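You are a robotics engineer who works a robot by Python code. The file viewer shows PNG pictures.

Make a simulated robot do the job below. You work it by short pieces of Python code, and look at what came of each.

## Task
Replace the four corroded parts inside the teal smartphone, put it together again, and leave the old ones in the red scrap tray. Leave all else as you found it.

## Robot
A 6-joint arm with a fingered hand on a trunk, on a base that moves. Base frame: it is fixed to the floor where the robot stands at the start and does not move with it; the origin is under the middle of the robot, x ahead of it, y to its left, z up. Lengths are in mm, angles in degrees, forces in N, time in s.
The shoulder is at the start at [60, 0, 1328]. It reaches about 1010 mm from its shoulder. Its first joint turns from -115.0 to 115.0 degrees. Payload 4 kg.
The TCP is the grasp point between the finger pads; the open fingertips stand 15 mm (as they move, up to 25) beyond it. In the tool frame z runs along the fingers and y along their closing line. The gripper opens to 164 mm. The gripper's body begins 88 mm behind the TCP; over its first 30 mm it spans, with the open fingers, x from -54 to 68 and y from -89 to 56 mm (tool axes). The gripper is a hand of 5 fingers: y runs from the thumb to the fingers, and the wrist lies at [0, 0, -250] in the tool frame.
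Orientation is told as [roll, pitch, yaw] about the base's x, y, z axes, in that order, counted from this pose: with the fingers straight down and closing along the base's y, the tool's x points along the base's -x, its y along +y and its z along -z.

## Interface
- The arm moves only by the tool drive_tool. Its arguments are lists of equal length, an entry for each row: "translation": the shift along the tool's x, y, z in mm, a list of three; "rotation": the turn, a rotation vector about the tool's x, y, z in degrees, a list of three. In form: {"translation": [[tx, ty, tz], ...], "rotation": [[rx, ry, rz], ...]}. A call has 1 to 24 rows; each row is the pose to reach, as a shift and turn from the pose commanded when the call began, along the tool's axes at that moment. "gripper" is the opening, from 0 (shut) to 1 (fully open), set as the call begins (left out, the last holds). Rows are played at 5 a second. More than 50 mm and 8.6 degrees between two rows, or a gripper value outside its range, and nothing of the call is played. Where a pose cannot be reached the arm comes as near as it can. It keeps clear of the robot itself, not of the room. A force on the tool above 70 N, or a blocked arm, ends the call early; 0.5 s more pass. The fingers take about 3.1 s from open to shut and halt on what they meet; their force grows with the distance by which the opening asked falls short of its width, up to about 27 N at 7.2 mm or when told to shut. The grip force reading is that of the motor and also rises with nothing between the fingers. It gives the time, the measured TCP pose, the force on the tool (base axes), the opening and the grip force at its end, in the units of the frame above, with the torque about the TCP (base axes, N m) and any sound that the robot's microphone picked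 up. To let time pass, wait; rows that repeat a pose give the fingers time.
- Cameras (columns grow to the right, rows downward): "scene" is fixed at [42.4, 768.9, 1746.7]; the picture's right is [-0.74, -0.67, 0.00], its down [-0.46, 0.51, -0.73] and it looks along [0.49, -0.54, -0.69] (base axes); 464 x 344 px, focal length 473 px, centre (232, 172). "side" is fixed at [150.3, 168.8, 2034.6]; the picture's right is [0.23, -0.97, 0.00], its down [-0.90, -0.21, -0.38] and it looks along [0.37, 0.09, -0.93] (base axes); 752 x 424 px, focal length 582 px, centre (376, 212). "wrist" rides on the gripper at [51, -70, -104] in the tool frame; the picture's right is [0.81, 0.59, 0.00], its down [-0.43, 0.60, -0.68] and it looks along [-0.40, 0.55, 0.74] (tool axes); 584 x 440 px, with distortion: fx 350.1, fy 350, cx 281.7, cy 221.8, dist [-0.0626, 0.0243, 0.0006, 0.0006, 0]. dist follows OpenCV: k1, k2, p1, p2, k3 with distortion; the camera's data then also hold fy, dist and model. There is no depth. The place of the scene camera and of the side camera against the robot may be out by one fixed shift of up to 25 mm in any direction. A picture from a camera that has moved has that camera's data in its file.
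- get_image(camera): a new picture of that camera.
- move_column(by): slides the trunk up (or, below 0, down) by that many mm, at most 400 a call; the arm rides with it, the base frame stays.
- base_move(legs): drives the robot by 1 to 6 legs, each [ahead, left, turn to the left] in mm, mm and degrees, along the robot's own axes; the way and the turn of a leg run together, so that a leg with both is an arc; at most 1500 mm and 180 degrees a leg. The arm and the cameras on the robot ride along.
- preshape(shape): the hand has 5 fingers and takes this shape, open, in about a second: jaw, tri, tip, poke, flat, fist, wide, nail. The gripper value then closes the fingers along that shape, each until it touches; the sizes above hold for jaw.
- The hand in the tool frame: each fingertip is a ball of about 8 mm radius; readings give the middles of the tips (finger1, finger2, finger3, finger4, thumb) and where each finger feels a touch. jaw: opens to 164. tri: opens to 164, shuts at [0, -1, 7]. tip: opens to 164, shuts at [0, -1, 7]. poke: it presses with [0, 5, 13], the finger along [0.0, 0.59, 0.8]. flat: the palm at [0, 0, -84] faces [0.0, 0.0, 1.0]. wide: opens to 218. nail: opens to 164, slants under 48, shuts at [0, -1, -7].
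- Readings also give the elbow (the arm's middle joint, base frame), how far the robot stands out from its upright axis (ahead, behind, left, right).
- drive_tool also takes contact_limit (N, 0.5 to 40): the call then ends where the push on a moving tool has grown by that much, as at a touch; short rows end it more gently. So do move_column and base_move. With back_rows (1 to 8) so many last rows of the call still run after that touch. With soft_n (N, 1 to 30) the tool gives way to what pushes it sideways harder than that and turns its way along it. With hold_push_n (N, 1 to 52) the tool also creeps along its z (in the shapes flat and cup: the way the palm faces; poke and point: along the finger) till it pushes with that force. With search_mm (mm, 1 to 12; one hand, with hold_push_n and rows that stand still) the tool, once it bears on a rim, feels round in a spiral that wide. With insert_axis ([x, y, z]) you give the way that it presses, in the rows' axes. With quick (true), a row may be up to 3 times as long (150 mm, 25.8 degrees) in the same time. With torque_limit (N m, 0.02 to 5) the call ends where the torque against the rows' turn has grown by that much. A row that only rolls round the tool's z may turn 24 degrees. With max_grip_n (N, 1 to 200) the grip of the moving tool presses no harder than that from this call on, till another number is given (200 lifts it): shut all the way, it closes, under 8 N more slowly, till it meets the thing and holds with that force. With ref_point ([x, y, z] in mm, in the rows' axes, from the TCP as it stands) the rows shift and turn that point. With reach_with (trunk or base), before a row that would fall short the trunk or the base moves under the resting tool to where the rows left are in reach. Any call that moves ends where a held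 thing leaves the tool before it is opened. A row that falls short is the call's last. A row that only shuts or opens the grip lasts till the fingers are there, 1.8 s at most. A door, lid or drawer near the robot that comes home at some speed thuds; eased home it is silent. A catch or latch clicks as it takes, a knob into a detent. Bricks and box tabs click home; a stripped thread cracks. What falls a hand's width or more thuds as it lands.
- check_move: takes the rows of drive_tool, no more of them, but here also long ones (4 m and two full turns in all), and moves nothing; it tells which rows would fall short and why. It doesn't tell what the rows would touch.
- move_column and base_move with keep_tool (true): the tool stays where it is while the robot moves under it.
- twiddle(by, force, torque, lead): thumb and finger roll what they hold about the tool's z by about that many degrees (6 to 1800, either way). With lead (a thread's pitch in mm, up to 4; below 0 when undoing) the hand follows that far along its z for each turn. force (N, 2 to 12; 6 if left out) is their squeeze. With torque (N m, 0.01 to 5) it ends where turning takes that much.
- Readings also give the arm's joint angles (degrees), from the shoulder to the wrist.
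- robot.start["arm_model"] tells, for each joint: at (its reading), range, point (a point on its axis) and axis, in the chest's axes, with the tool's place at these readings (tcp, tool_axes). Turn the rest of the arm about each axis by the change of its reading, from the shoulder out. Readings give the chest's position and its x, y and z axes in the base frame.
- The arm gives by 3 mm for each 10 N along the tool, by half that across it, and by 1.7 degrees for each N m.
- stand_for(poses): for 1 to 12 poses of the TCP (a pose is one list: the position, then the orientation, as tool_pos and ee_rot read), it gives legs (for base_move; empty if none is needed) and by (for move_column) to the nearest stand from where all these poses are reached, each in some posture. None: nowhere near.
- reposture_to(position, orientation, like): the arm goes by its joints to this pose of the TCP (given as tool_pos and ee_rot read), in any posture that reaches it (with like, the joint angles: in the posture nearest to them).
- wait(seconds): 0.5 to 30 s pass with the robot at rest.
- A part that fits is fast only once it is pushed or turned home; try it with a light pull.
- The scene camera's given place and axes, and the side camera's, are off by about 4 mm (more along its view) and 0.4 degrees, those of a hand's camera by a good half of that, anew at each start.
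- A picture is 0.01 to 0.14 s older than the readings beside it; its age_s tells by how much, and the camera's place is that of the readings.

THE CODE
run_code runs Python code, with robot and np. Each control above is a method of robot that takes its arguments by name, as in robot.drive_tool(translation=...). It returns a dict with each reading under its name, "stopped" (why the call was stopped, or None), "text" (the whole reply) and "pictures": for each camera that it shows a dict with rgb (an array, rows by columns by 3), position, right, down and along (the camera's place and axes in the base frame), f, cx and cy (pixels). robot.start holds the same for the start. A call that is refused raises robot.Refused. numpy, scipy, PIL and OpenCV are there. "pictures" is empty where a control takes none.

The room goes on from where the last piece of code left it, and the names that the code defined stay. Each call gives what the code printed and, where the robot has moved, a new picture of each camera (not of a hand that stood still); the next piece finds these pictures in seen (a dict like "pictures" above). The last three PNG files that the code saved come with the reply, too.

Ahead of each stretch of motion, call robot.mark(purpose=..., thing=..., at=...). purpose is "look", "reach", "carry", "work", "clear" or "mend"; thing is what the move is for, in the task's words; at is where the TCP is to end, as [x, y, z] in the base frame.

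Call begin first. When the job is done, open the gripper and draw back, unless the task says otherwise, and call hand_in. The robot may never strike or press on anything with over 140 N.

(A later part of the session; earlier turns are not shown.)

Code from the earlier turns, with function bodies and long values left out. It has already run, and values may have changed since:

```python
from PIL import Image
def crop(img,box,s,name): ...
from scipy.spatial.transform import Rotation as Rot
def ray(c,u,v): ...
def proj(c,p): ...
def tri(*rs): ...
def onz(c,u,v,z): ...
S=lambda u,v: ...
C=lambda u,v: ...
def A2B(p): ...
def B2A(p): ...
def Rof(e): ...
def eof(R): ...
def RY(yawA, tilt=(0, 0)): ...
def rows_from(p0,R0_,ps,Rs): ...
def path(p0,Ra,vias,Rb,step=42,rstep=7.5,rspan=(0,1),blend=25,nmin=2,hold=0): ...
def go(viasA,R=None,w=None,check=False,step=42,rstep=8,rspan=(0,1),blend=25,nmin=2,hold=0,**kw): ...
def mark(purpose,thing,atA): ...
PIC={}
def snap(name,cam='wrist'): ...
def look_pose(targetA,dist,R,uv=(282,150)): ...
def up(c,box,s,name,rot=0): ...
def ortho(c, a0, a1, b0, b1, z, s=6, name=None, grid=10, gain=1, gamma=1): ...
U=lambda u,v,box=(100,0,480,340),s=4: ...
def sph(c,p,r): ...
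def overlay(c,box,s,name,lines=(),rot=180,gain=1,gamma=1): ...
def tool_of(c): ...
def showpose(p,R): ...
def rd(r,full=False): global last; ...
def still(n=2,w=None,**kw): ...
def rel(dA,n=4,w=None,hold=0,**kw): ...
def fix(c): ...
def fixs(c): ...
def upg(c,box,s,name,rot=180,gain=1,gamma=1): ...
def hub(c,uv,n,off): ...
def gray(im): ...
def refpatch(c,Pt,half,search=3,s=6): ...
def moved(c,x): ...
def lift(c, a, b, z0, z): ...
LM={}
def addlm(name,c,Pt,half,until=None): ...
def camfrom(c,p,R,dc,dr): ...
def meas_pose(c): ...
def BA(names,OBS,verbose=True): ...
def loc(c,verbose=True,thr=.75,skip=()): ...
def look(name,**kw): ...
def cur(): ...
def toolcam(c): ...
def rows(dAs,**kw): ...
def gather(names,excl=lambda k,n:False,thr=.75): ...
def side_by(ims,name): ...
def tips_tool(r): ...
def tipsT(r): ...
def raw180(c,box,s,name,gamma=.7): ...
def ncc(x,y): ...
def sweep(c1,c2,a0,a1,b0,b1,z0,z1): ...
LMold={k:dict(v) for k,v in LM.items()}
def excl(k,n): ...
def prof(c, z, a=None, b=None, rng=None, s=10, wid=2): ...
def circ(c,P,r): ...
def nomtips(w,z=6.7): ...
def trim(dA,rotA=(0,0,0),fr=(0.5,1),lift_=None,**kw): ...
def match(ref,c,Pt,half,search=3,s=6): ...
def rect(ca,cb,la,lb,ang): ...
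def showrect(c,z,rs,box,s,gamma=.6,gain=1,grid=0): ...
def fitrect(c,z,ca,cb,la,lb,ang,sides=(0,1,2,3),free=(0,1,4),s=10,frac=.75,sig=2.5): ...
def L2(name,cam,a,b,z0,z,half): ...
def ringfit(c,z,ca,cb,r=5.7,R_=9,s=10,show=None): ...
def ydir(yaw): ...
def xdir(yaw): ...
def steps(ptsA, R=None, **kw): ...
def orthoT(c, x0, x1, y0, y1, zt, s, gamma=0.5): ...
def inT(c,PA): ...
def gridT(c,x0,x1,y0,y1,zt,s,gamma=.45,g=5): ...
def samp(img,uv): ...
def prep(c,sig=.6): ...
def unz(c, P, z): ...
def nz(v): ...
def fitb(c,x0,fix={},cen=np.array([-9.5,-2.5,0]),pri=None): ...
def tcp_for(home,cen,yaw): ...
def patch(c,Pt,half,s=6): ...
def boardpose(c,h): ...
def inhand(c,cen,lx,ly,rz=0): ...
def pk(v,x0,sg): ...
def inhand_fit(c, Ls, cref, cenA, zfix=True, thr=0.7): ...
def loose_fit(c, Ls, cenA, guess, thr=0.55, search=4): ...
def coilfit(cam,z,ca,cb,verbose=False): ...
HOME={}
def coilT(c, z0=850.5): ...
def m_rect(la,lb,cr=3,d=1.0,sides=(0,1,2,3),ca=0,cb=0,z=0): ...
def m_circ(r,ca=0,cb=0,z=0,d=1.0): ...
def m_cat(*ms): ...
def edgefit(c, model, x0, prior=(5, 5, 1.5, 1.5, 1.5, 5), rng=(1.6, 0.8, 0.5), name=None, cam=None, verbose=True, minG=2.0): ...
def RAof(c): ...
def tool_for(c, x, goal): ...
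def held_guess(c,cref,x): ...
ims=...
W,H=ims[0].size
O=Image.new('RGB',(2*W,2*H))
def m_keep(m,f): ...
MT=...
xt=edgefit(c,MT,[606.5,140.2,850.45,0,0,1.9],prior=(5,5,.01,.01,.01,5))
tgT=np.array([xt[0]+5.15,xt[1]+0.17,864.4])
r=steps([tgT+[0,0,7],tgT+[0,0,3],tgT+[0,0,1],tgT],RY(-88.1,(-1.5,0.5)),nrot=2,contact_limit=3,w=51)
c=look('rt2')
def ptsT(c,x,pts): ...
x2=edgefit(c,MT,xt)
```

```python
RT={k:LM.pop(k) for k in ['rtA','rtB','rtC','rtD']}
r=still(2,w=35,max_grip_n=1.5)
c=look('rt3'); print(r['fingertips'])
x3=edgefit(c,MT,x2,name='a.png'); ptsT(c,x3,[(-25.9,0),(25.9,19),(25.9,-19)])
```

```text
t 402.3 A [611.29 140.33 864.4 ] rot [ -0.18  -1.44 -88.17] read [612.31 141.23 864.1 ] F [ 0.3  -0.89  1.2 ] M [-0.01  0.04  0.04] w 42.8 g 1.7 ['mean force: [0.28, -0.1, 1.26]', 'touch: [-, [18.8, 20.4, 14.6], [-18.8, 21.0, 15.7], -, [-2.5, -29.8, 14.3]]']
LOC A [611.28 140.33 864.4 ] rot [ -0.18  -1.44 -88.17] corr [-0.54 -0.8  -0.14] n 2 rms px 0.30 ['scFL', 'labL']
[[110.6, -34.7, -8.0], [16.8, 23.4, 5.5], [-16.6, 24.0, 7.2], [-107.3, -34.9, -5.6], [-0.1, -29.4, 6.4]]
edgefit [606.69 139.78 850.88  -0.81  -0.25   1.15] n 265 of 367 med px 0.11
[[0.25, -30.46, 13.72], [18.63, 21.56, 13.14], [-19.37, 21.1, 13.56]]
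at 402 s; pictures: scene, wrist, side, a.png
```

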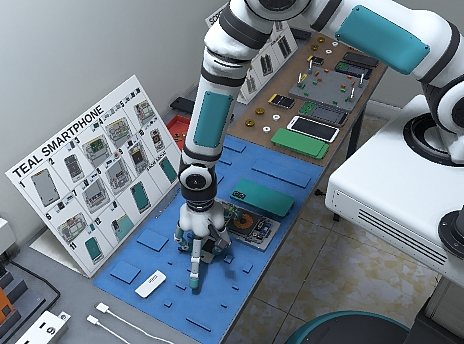

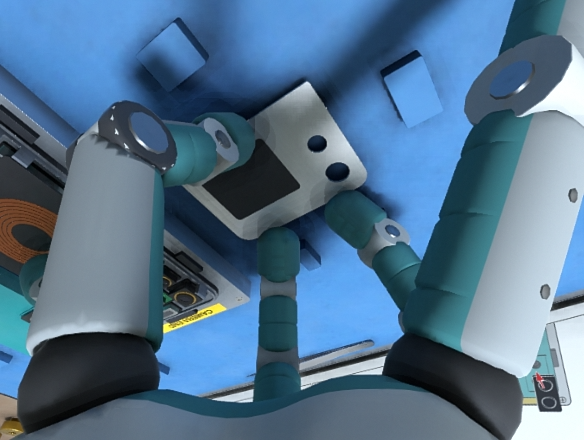

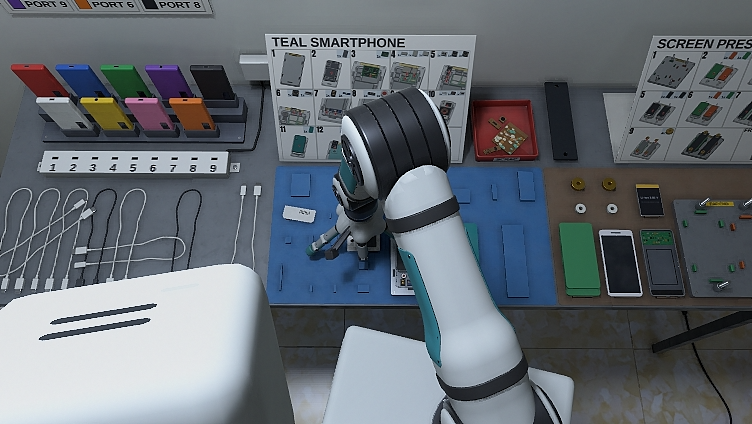

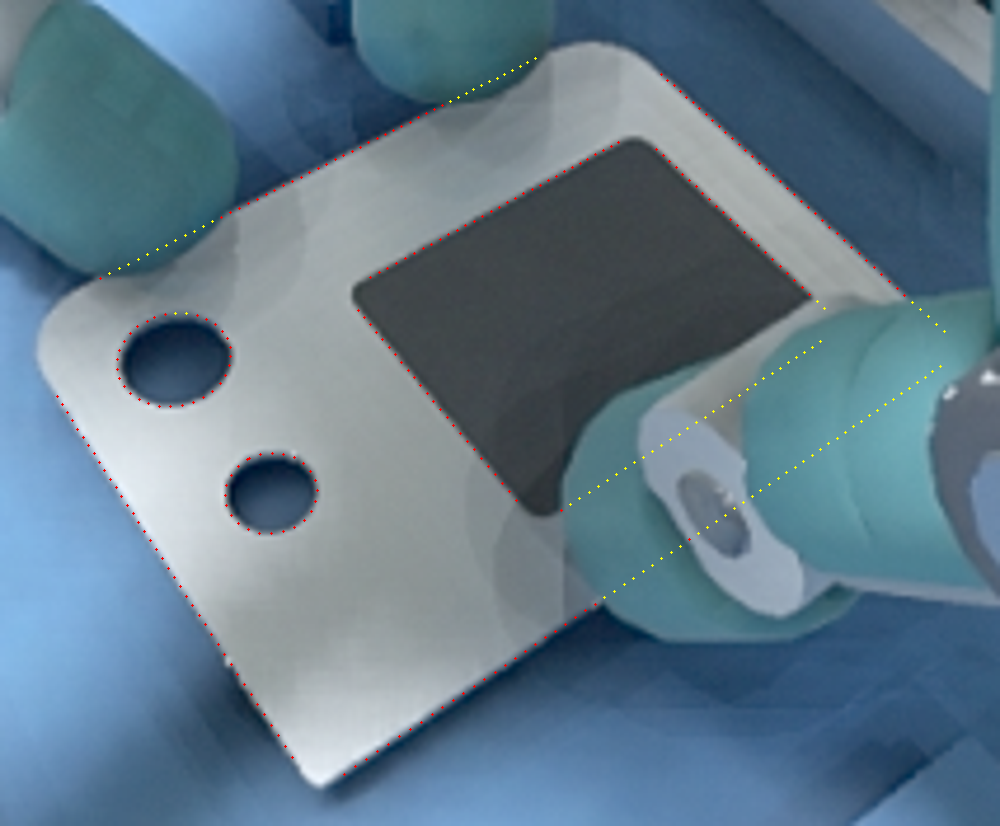

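```python
mark('carry','top plate',[611.3,140.3,878])
r=rows([[0,0,1.5],[0,0,6],[0,0,13]],w=33,max_grip_n=2.2)
c=look('rt4'); print(r['fingertips'])
g=held_guess(c,PIC['rt3'],x3); print(np.round(g,2))
x4=edgefit(c,MT,g,name='a.png'); ptsT(c,x4,[(-25.9,0),(25.9,19),(25.9,-19)])
```

```text
t 403.4 A [611.37 139.16 877.19] rot [ -0.11  -1.47 -88.15] read [610.95 139.8  876.3 ] F [-0.13  0.75  0.4 ] M [-0.01  0.02 -0.02] w 43.6 g 2.0 ['touch: [-, [19.0, 20.7, 14.5], [-19.1, 20.9, 14.8], -, [-3.1, -29.9, 13.8]]']
LOC A [611.37 139.17 877.19] rot [ -0.11  -1.47 -88.15] corr [ 0.04 -0.78  1.04] n 3 rms px 0.20 ['scFL', 'labL', 'txt']
[[105.3, -33.6, -3.7], [16.8, 23.4, 5.5], [-16.6, 24.0, 7.2], [-105.6, -34.9, -5.1], [-0.1, -29.4, 6.4]]
[606.79 138.62 863.68  -0.84  -0.32   1.17]
edgefit [606.68 138.65 863.86  -0.64  -0.2    1.25] n 259 of 367 med px 0.10
[[0.24, -30.58, 13.48], [18.7, 21.42, 12.95], [-19.3, 21.02, 13.49]]
at 403 s; pictures: scene, wrist, side, a.png
```

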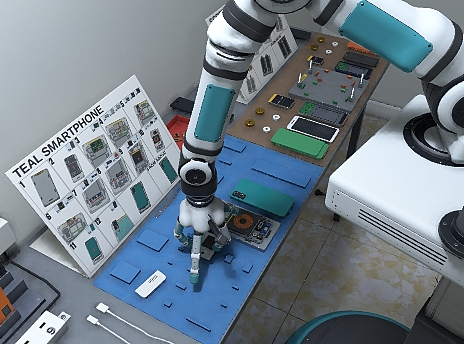

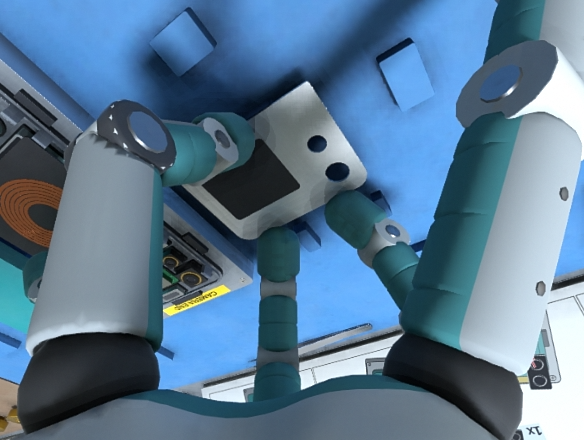

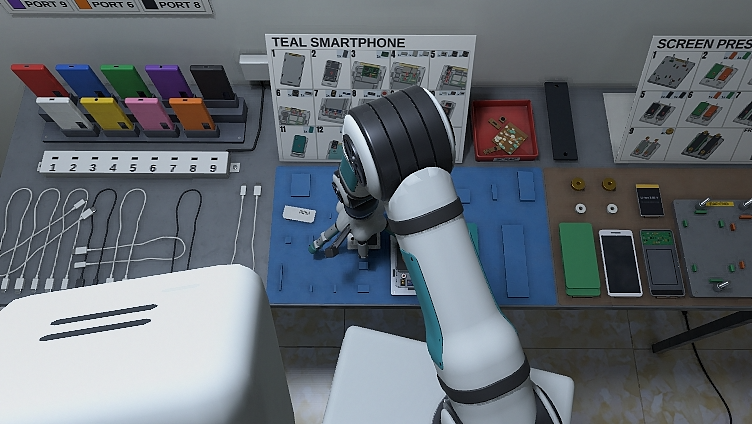

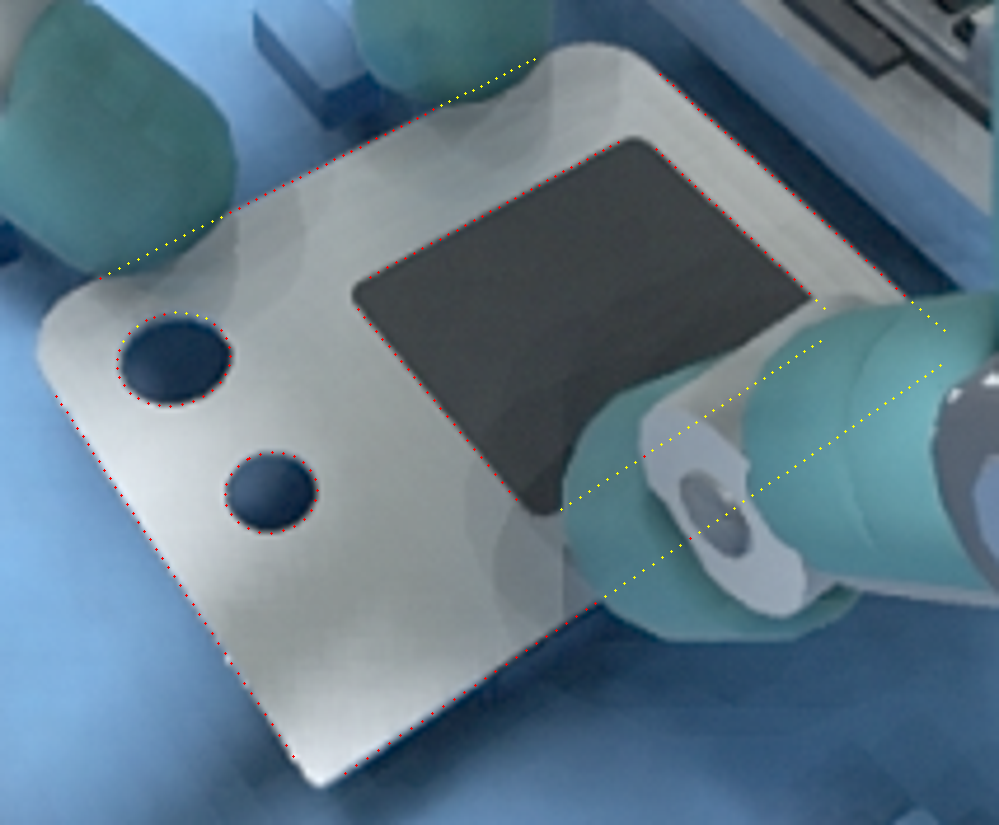

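```python
goalT=np.array([626.05,34.68,870.8,-0.2,-0.1,-0.1])
P,Rg=tool_for(PIC['rt4'],x4,goalT); print(showpose(A2B(P),Rg))
mark('carry','top plate',P)
r=go([[612.5,134,889],[618,108,892],[P[0]-2,P[1]+12,891],P+[0,0,3],P],Rg,step=13,blend=8)
c=look('rt5'); print(r['fingertips'])
g=held_guess(c,PIC['rt4'],x4); print(np.round(g,2))
x5=edgefit(c,MT,g,name='a.png')
```

```text
A [630.77  34.99 884.13] rot [ -0.2   -1.02 -89.5 ]
t 406.1 A [631.15  36.73 883.83] rot [ -0.54  -0.86 -89.18] read [631.57  37.51 883.7 ] F [-0.59  0.55  0.3 ] M [-0.02  0.04 -0.05] w 43.6 g 2.2 ['touch: [-, [18.4, 20.9, 14.1], [-19.1, 21.0, 14.0], -, [-3.1, -29.8, 14.0]]']
LOC A [631.14  36.73 883.84] rot [ -0.54  -0.86 -89.18] corr [-0.56 -0.31 -0.85] n 4 rms px 0.09 ['scFL', 'clampL1', 'R1', 'scFL0']
[[104.3, -33.9, -3.6], [16.8, 23.4, 5.5], [-16.6, 24.0, 7.2], [-107.4, -34.9, -5.0], [-0.1, -29.4, 6.4]]
[626.34  36.43 870.54  -0.04   0.24   0.22]
edgefit [626.47  36.32 870.27   0.08   0.01   0.37] n 256 of 367 med px 0.17
at 406 s; pictures: scene, wrist, side, a.png
```

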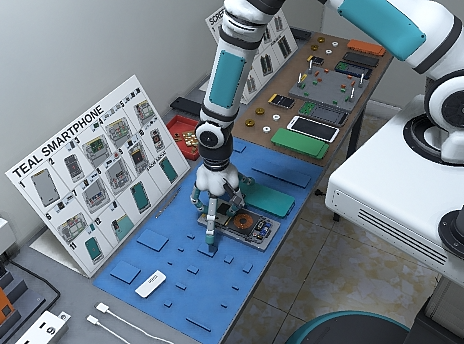

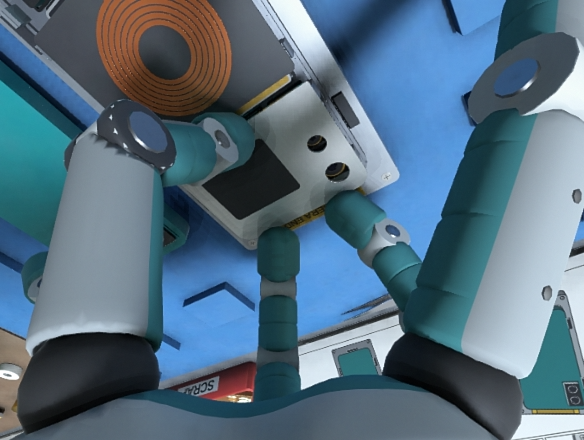

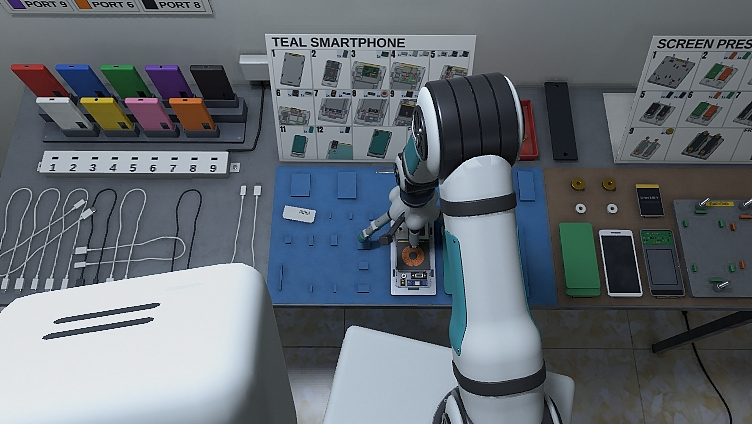

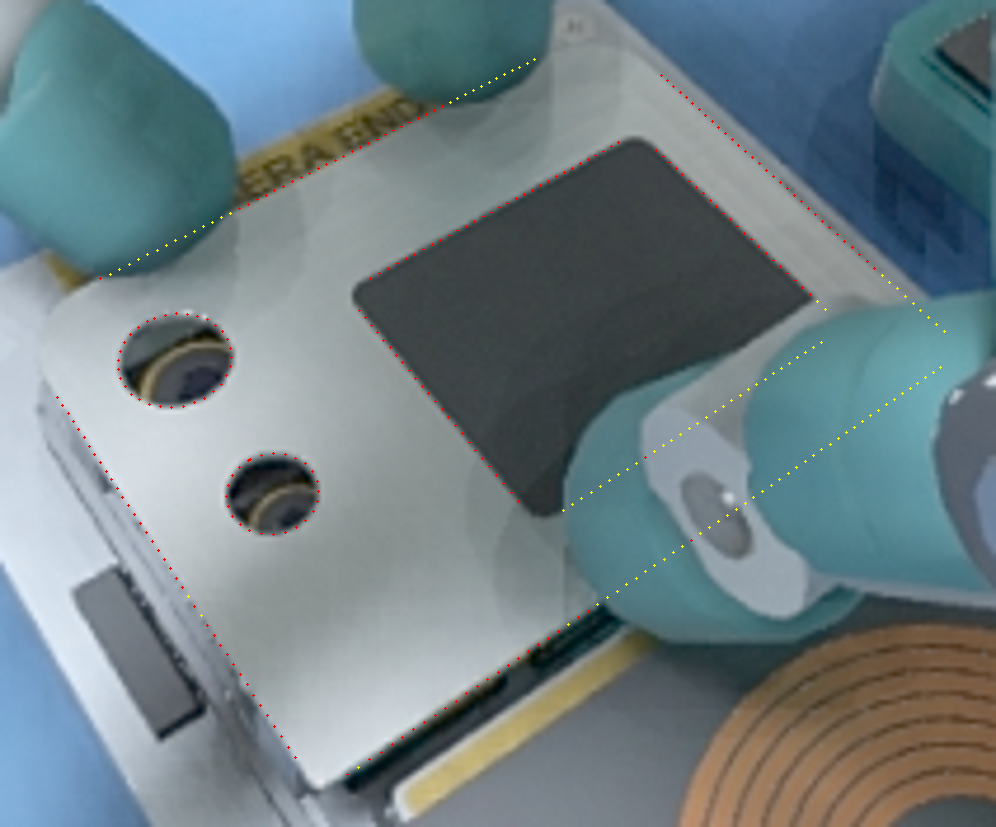

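```python
addlm('coil',HOME['pl2']['cam'],[565.95,34.75,865.5],11); addlm('coil2',HOME['pl2']['cam'],[582,50,865.5],6)
for k in ['ant0','ant1','ant2']: LMold[k]=LM.pop(k)
mark('carry','top plate',[630.8,35,881])
r=trim([-0.25,-1.6,-2.2],(-0.1,-0.1,-0.3),fr=(0.6,1),contact_limit=2)
c=look('rt6'); print(r['fingertips'])
g=held_guess(c,PIC['rt4'],x4); print(np.round(g,2))
x5=edgefit(c,MT,g,name='a.png')
```

```text
t 407.0 A [630.28  34.96 880.75] rot [ -0.57  -0.92 -89.68] read [630.65  35.37 880.8 ] F [1.07 0.16 0.6 ] M [-0.04 -0.02  0.04] w 43.6 g 2.1 ['touch: [-, [19.1, 20.9, 13.9], [-19.0, 21.4, 14.7], -, [-2.8, -30.4, 14.4]]']
LOC A [630.28  34.97 880.75] rot [ -0.57  -0.92 -89.68] corr [-0.45  0.08 -0.31] n 5 rms px 0.09 ['scFL', 'clampL1', 'R1', 'scFL0', 'coil2']
[[104.3, -33.9, -3.6], [16.8, 23.4, 5.5], [-16.6, 24.0, 7.2], [-107.4, -34.9, -5.0], [-0.1, -29.4, 6.4]]
[625.47  34.69 867.45  -0.1    0.28  -0.28]
edgefit [625.69  34.6  867.27   0.08   0.14  -0.12] n 249 of 367 med px 0.14
at 407 s; pictures: scene, wrist, side, a.png
```

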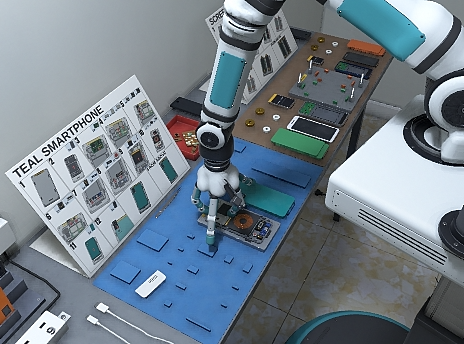

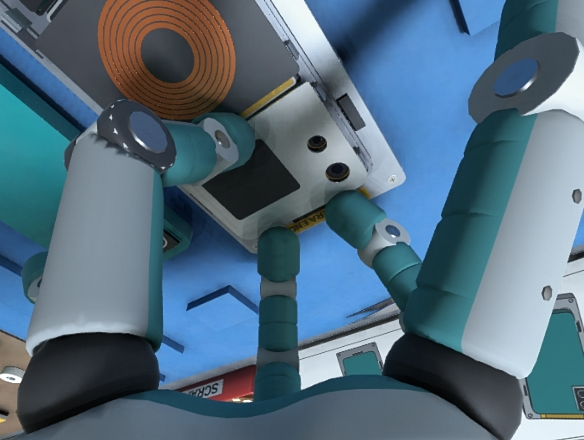

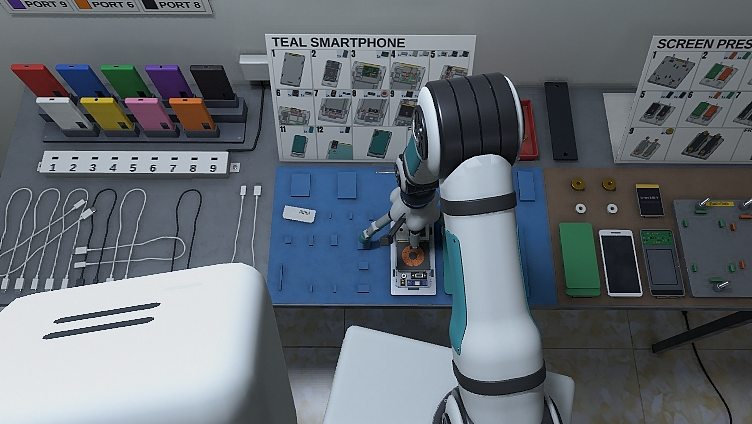

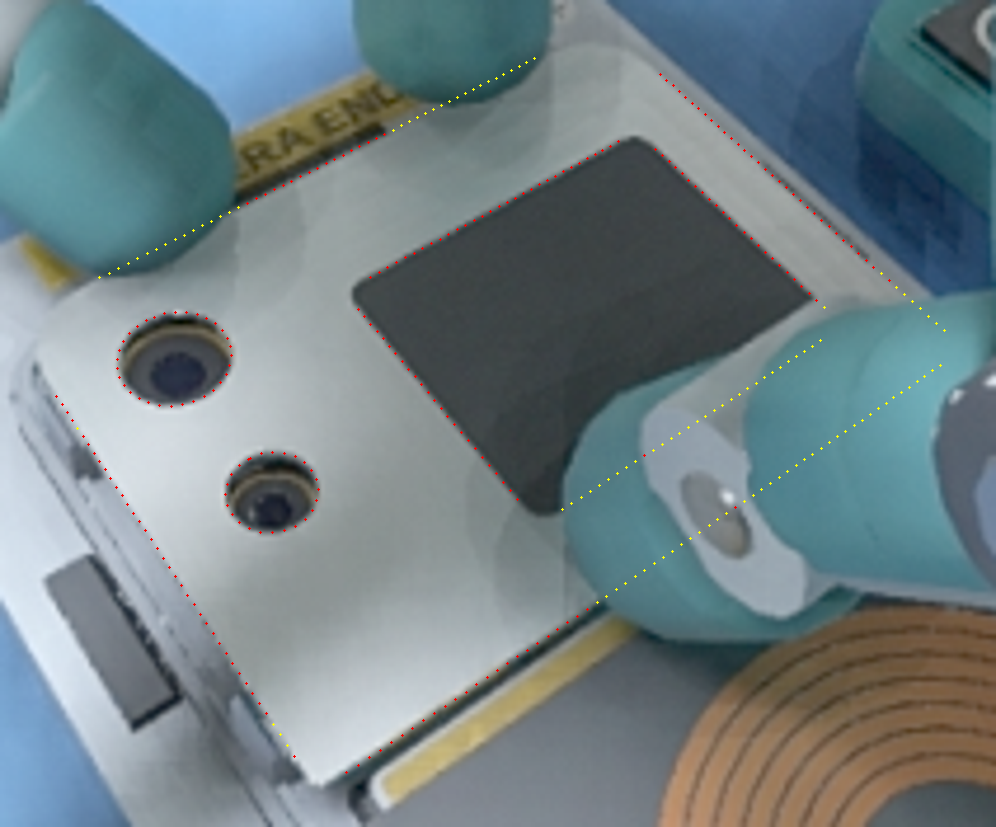

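```python
r=rows([[0.3,0,0],[0.4,0,0]],contact_limit=3)
c=look('rt7'); g=held_guess(c,PIC['rt4'],x4); print(np.round(g,2)); x6=edgefit(c,MT,g)
if abs(x6[0]-626.2)<0.6 and abs(x6[1]-34.6)<0.5:
    mark('clear','top plate',[631,35,886])
    r=still(2,w=47.5)
    r=rows([[0,0,2.5],[0,0,5]])
    c=look('rt8'); x7=edgefit(c,MT,[626.1,34.6,867.2,0,0,0],name='a.png')
```

```text
t 407.6 A [630.47  35.09 880.76] rot [ -0.63  -0.93 -89.71] read [630.87  35.42 880.8 ] F [ 0.03 -0.31 -0.3 ] M [0.01 0.02 0.05] w 43.6 g 2.2 ['touch: [-, [19.0, 21.5, 13.8], [-19.3, 21.1, 15.1], -, [-2.4, -29.3, 14.2]]']
LOC A [630.47  35.1  880.76] rot [ -0.63  -0.93 -89.71] corr [-0.48  0.13 -0.3 ] n 5 rms px 0.10 ['scFL', 'clampL1', 'R1', 'scFL0', 'coil2']
[625.64  34.83 867.47  -0.11   0.33  -0.31]
edgefit [625.82  34.77 867.36   0.1    0.25  -0.14] n 255 of 367 med px 0.13
t 408.4 A [630.44  35.16 880.73] rot [ -0.65  -0.93 -89.67] read [630.7   35.56 880.8 ] F [-0.49  0.12 -0.2 ] M [ 0.03 -0.02  0.  ] w 47.7 g 0.0 ['mean force: [0.08, -0.19, -0.16]']
t 409.3 A [631.34  34.99 886.16] rot [ -0.64  -0.94 -89.73] read [631.53  35.16 886.5 ] F [-0.45  1.13 -0.8 ] M [-0.   -0.02  0.02] w 47.7 g 0.1 []
LOC A [631.34  34.99 886.16] rot [ -0.64  -0.94 -89.72] corr [-0.15 -0.08 -1.31] n 7 rms px 0.20 ['scFL', 'labL', 'clampL1', 'R1', 'scFL0', 'labR', 'coil2']
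edgefit [626.26  34.46 866.23  -0.13  -0.02   0.59] n 292 of 367 med px 0.11
at 409 s; pictures: scene, wrist, side, a.png
```

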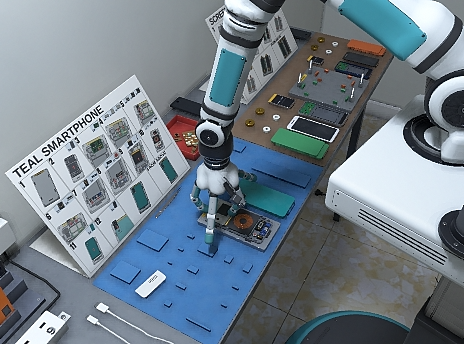

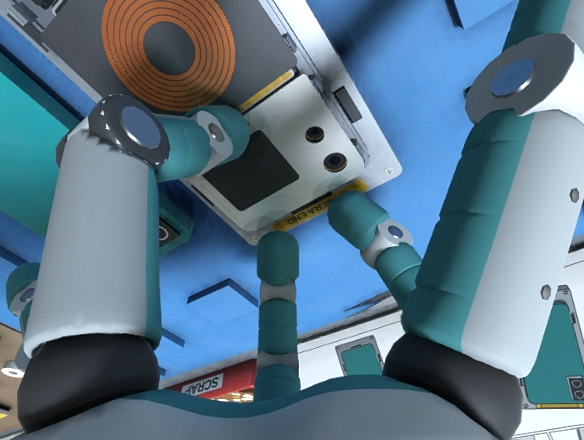

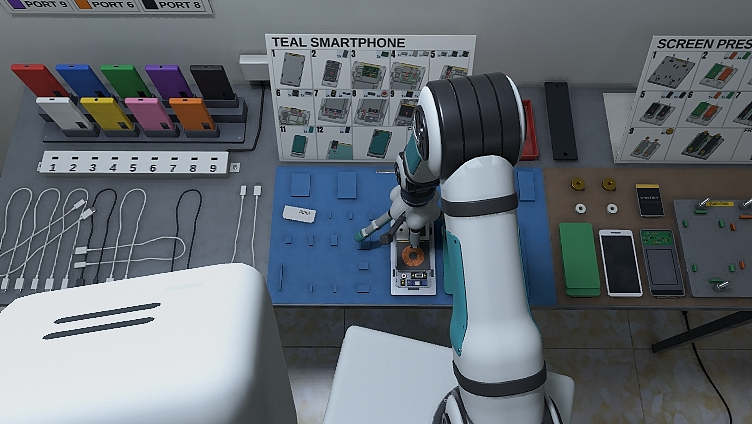

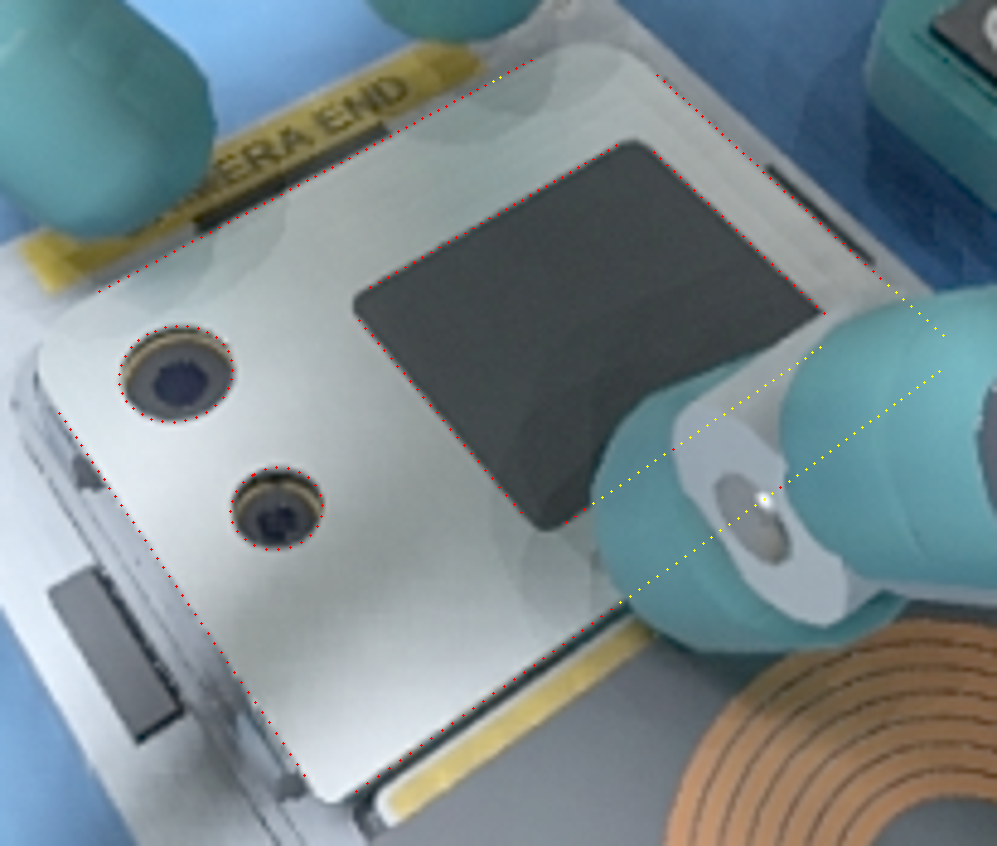

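```python
mark('work','top plate',[629,34.7,880])
r=steps([[630.3,34.8,885.6],[629.4,34.7,885],[629,34.7,884.5]],RY(-89.7),w=20,max_grip_n=10)
r=rows([[0,0,-1.0],[0,0,-1.9],[0,0,-2.6],[0,0,-3.3],[0,0,-4.0],[0,0,-4.6],[0,0,-5.2]],contact_limit=10)
c=look('rt9'); x8=edgefit(c,MT,[626.3,34.5,865.4,0,0,0],name='a.png')
```

```text
t 410.3 A [629.17  34.54 884.58] rot [  0.07  -0.06 -89.69] read [628.58  34.42 884.6 ] F [-0.59  0.55  0.5 ] M [ 0.02 -0.01 -0.01] w 24.2 g 4.2 []
t 411.9 A [628.9   34.86 880.46] rot [  0.11  -0.07 -89.72] read [629.45  34.62 880.2 ] F [-0.57 -1.1   6.6 ] M [-0.01 -0.03  0.02] w 20.2 g 0.1 ['touch: [-, [9.9, 13.3, 16.2], [-9.8, 14.2, 16.2], -, [1.0, -19.7, 16.3]]', 'heard: snap']
LOC A [628.9   34.86 880.46] rot [  0.11  -0.07 -89.72] corr [ 0.29  0.21 -0.07] n 6 rms px 0.11 ['scFL', 'labL', 'clampL1', 'R1', 'scFL0', 'coil2']
edgefit [626.49  34.33 864.87  -0.25  -0.06   0.54] n 187 of 367 med px 0.12
at 412 s; pictures: scene, wrist, side, a.png
```

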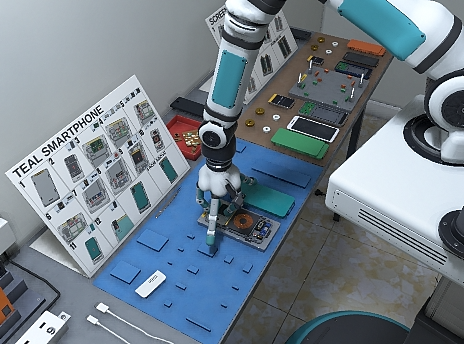

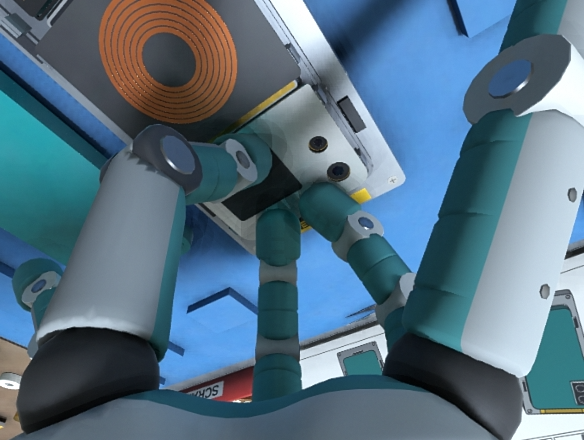

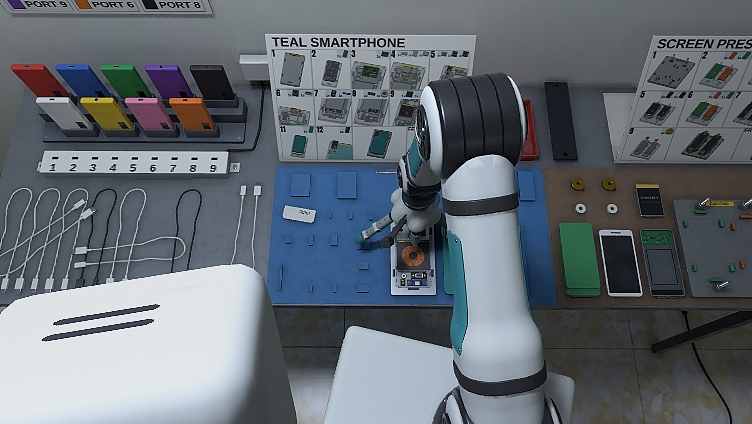

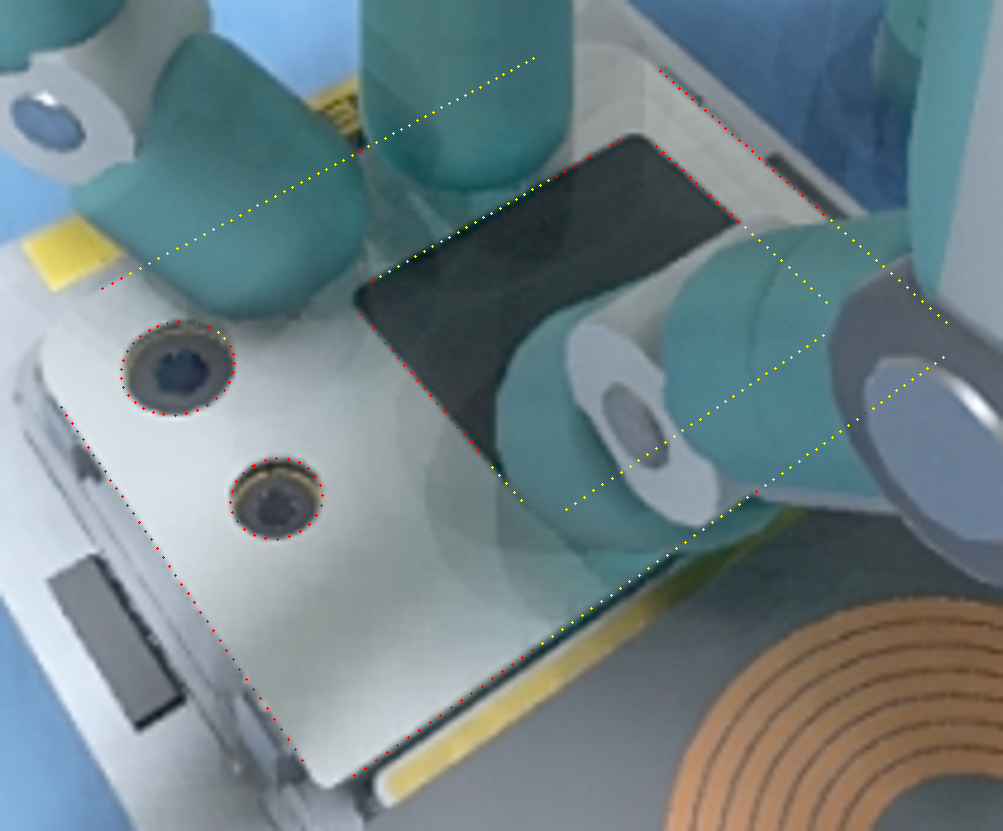

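```python
MB0=m_keep(m_rect(29.9,69.7,cr=2.0,d=.7),lambda p:not(p[0]<-6 and abs(p[1])>26))
MBs=m_cat(*[m_rect(7.9,1.35,cr=.6,d=1.3,ca=6.0,cb=-0.5-2.97*i,sides=(1,3)) for i in range(8)],*[m_rect(7.9,1.35,cr=.45,d=.45,ca=6.0,cb=-0.5-2.97*i,sides=(0,2)) for i in range(8)])
MB=m_cat(MB0,MBs)
for n in ['pl1','co1','bp1','bp2']: x=edgefit(HOME[n],MB,[518.1,34.75,865.6,0,0,0],rng=(.55,.45,.4))
tgP=np.array([670.5,282.8,864.7])
mark('reach','bottom plate',tgP+[0,0,10])
r=rows([[0,0,3],[0.3,1,8]])
r=go([[632,52,893],[667,262,890],tgP+[0,0,19],tgP+[0,0,11]],RY(-100.3),w=29,step=24,blend=12,rspan=(0.1,.85))
c=look('rb1'); print(r['fingertips'])
xb=edgefit(c,MB0,[666.5,283.5,850.5,0,0,-10.3],rng=(3,1.5,.6),name='a.png')
```

```text
edgefit [518.14  35.14 864.95   0.64   0.07  -0.14] n 341 of 353 med px 0.13
edgefit [518.18  35.02 865.09   0.67  -0.1   -0.12] n 318 of 353 med px 0.14
edgefit [517.72  34.95 866.47   0.7    0.39   0.23] n 273 of 353 med px 0.17
edgefit [517.85  34.88 866.27   0.53   0.28   0.24] n 269 of 353 med px 0.18
t 412.7 A [628.48  35.99 886.18] rot [  0.1   -0.08 -89.7 ] read [628.31  34.59 886.7 ] F [ 0.32 -0.38  0.  ] M [-0.03 -0.02  0.  ] w 20.0 g 0.0 []
t 416.1 A [670.92 281.75 876.64] rot [   0.24   -0.07 -100.17] read [670.45 281.1  875.5 ] F [ 0.19 -0.05 -0.8 ] M [0.02 0.03 0.  ] w 28.4 g 0.1 []
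LOC A [670.92 281.75 876.64] rot [   0.24   -0.07 -100.17] corr [0. 0. 0.] n 0 rms px -1.00 []
[[112.5, -36.9, -11.1], [12.7, 18.0, 7.2], [-13.1, 16.9, 6.7], [-110.9, -36.1, -8.9], [0.4, -22.5, 6.9]]
edgefit [666.11 283.13 850.27  -0.21  -1.3  -10.23] n 177 of 225 med px 0.09
at 416 s; pictures: scene, wrist, side, a.png
```

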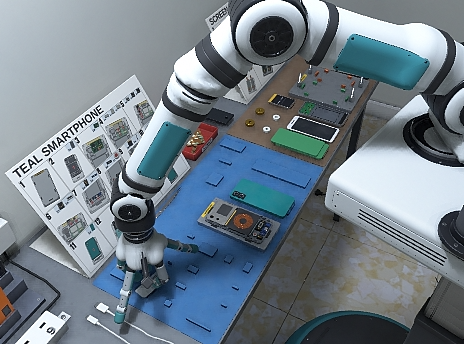

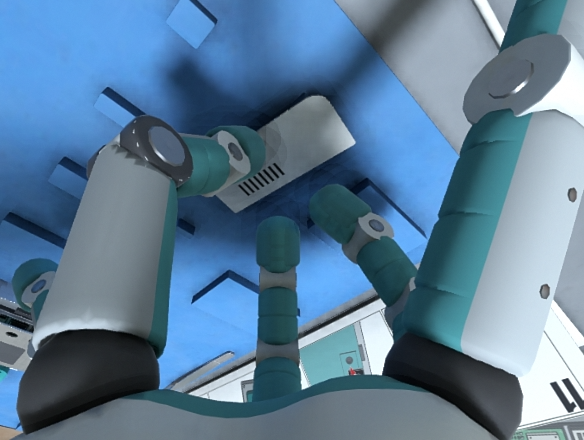

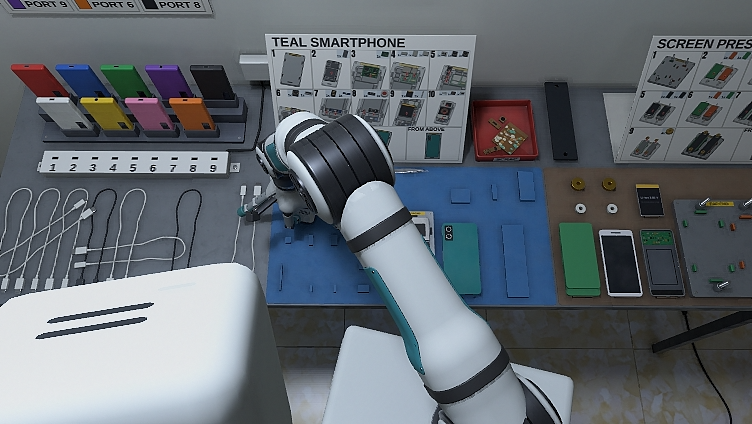

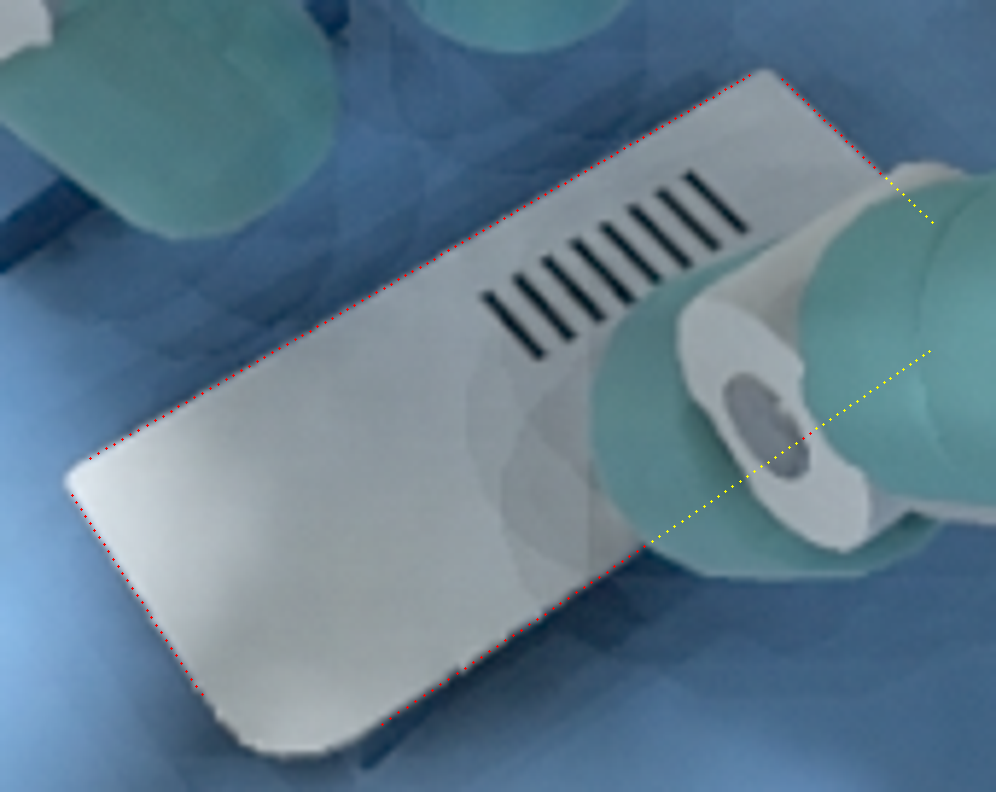

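```python
c=PIC['rb1']
xb=edgefit(c,MB,xb,rng=(.6,.45,.4))
for k,P,h in [('rbA',[670.5,272,850.4],7),('rbB',[686,314,850.4],4),('rbC',[660,317,850.4],5),('rbD',[673,247.5,850.4],4)]: addlm(k,c['cam'],P,h)
tgP=np.array([670.2,282.4,864.7])
mark('reach','bottom plate',tgP)
r=steps([tgP+[0,0,7],tgP+[0,0,3],tgP+[0,0,1],tgP],RY(-100.25),nrot=2,contact_limit=3,w=27)
c=look('rb2'); print(r['fingertips'])
xb0=np.array([666.2,283.1,850.4,0,0,-10.25])
ptsT(c,xb0,[(-14.95,0),(14.95,13),(14.95,-13)])
xb2=edgefit(c,MB,xb,rng=(.6,.45,.4),name='a.png'); ptsT(c,xb2,[(-14.95,0),(14.95,13),(14.95,-13)])
```

```text
edgefit [665.75 283.33 851.11   0.52  -0.58  -9.86] n 296 of 353 med px 0.12
t 417.1 A [670.39 282.83 865.41] rot [  -0.15    0.26 -100.18] read [669.45 283.39 864.4 ] F [ 0.06 -0.63 -0.3 ] M [-0.01  0.01  0.  ] w 26.6 g 0.0 []
LOC A [670.39 282.83 865.41] rot [  -0.15    0.26 -100.18] corr [ 0.7  -0.46  0.46] n 4 rms px 0.09 ['rbA', 'rbB', 'rbC', 'rbD']
[[112.5, -36.9, -11.1], [12.4, 16.7, 7.0], [-12.9, 16.5, 7.6], [-110.9, -36.1, -8.9], [0.0, -20.8, 7.5]]
[[-0.52, -19.08, 15.06], [12.44, 10.84, 15.04], [-13.56, 10.8, 14.92]]
edgefit [665.94 283.23 850.92   0.44  -0.2   -9.87] n 305 of 353 med px 0.10
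[[-0.54, -19.36, 14.58], [12.62, 10.47, 14.37], [-13.38, 10.61, 14.46]]
at 417 s; pictures: scene, wrist, side, a.png
```

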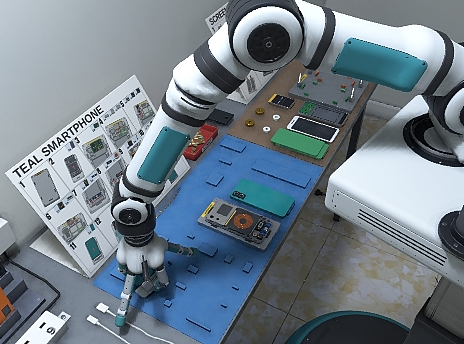

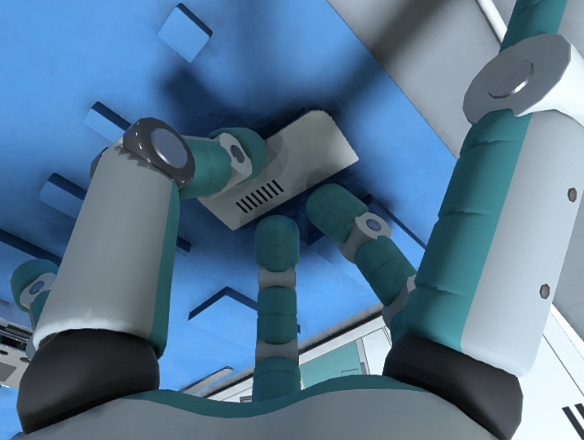

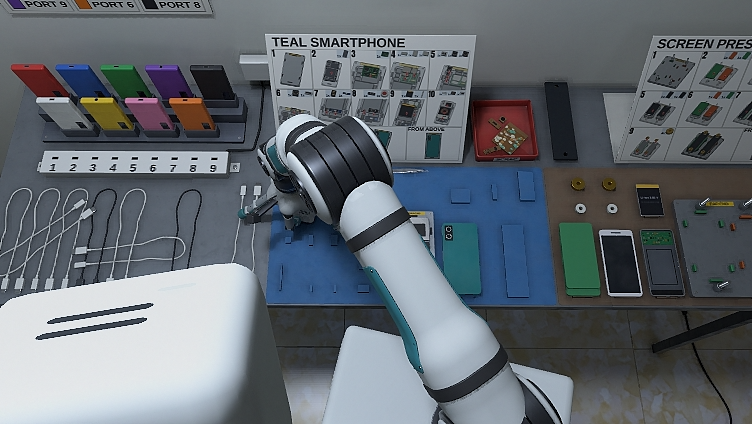

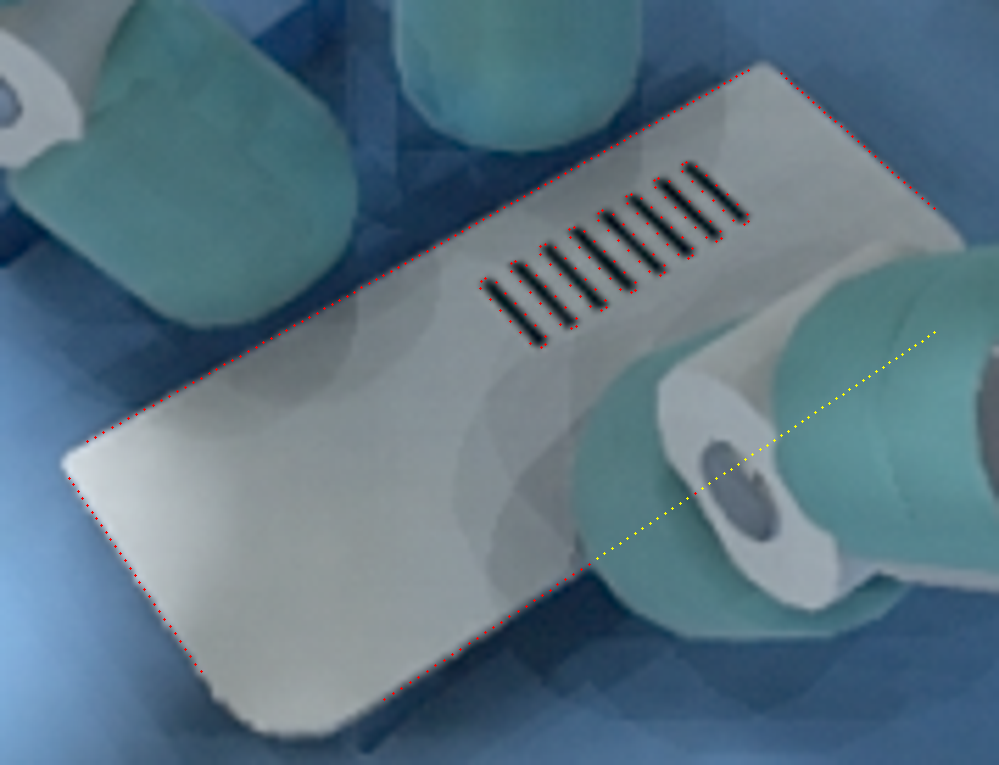

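```python
r=rows([[0,0,-0.5],[0,0,-0.85]],contact_limit=2)
c=look('rb3'); xb3=edgefit(c,MB,xb2,rng=(.6,.45,.4)); ptsT(c,xb3,[(-14.95,0),(14.95,13),(14.95,-13)])
RB={k:LM.pop(k) for k in ['rbA','rbB','rbC','rbD']}
zt=inT(c,xb3[:3])[2]
if 13.0<zt<14.1:
    r=still(2,w=11,max_grip_n=1.5); print(r['fingertips'])
    c=look('rb4'); xb4=edgefit(c,MB0,xb3); xb4=edgefit(c,MB,xb4+[-.3,.2,.7,0,0,0],rng=(.7,.45,.4),name='a.png'); ptsT(c,xb4,[(-14.95,0),(14.95,13),(14.95,-13)])
```

```text
t 417.7 A [670.74 283.01 864.19] rot [  -0.16    0.17 -100.19] read [670.2  283.94 865.  ] F [-0.47 -1.12  0.2 ] M [ 0.    0.   -0.02] w 26.6 g 0.0 []
LOC A [670.75 283.01 864.2 ] rot [  -0.16    0.17 -100.19] corr [ 0.37 -0.47 -0.27] n 4 rms px 0.11 ['rbA', 'rbB', 'rbC', 'rbD']
edgefit [665.76 283.33 851.12   0.51  -0.8   -9.75] n 303 of 353 med px 0.12
[[-0.72, -19.87, 13.32], [12.51, 9.92, 12.75], [-13.49, 10.13, 12.94]]
t 418.8 A [670.24 283.45 864.78] rot [  -0.18    0.18 -100.18] read [670.07 283.86 865.3 ] F [-0.07 -0.29  0.9 ] M [ 0.   -0.03  0.04] w 17.8 g 1.3 ['mean force: [-0.19, -0.27, 0.76]', 'touch: [-, [11.0, 11.2, 13.5], [-14.3, 10.6, 14.4], -, [2.2, -17.6, 15.4]]']
[[111.7, -35.5, -9.2], [9.4, 13.5, 7.5], [-9.9, 15.3, 6.6], [-109.4, -35.6, -6.6], [-0.5, -18.8, 6.8]]
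LOC A [670.24 283.45 864.78] rot [  -0.18    0.18 -100.18] corr [0. 0. 0.] n 0 rms px -1.00 []
edgefit [666.41 283.64 851.04   0.    -1.77  -9.47] n 135 of 225 med px 0.10
edgefit [666.22 283.73 851.46   0.41  -1.36  -9.26] n 262 of 353 med px 0.18
[[-0.71, -18.91, 13.72], [12.77, 10.77, 12.87], [-13.23, 11.19, 13.02]]
at 419 s; pictures: scene, wrist, side, a.png
```

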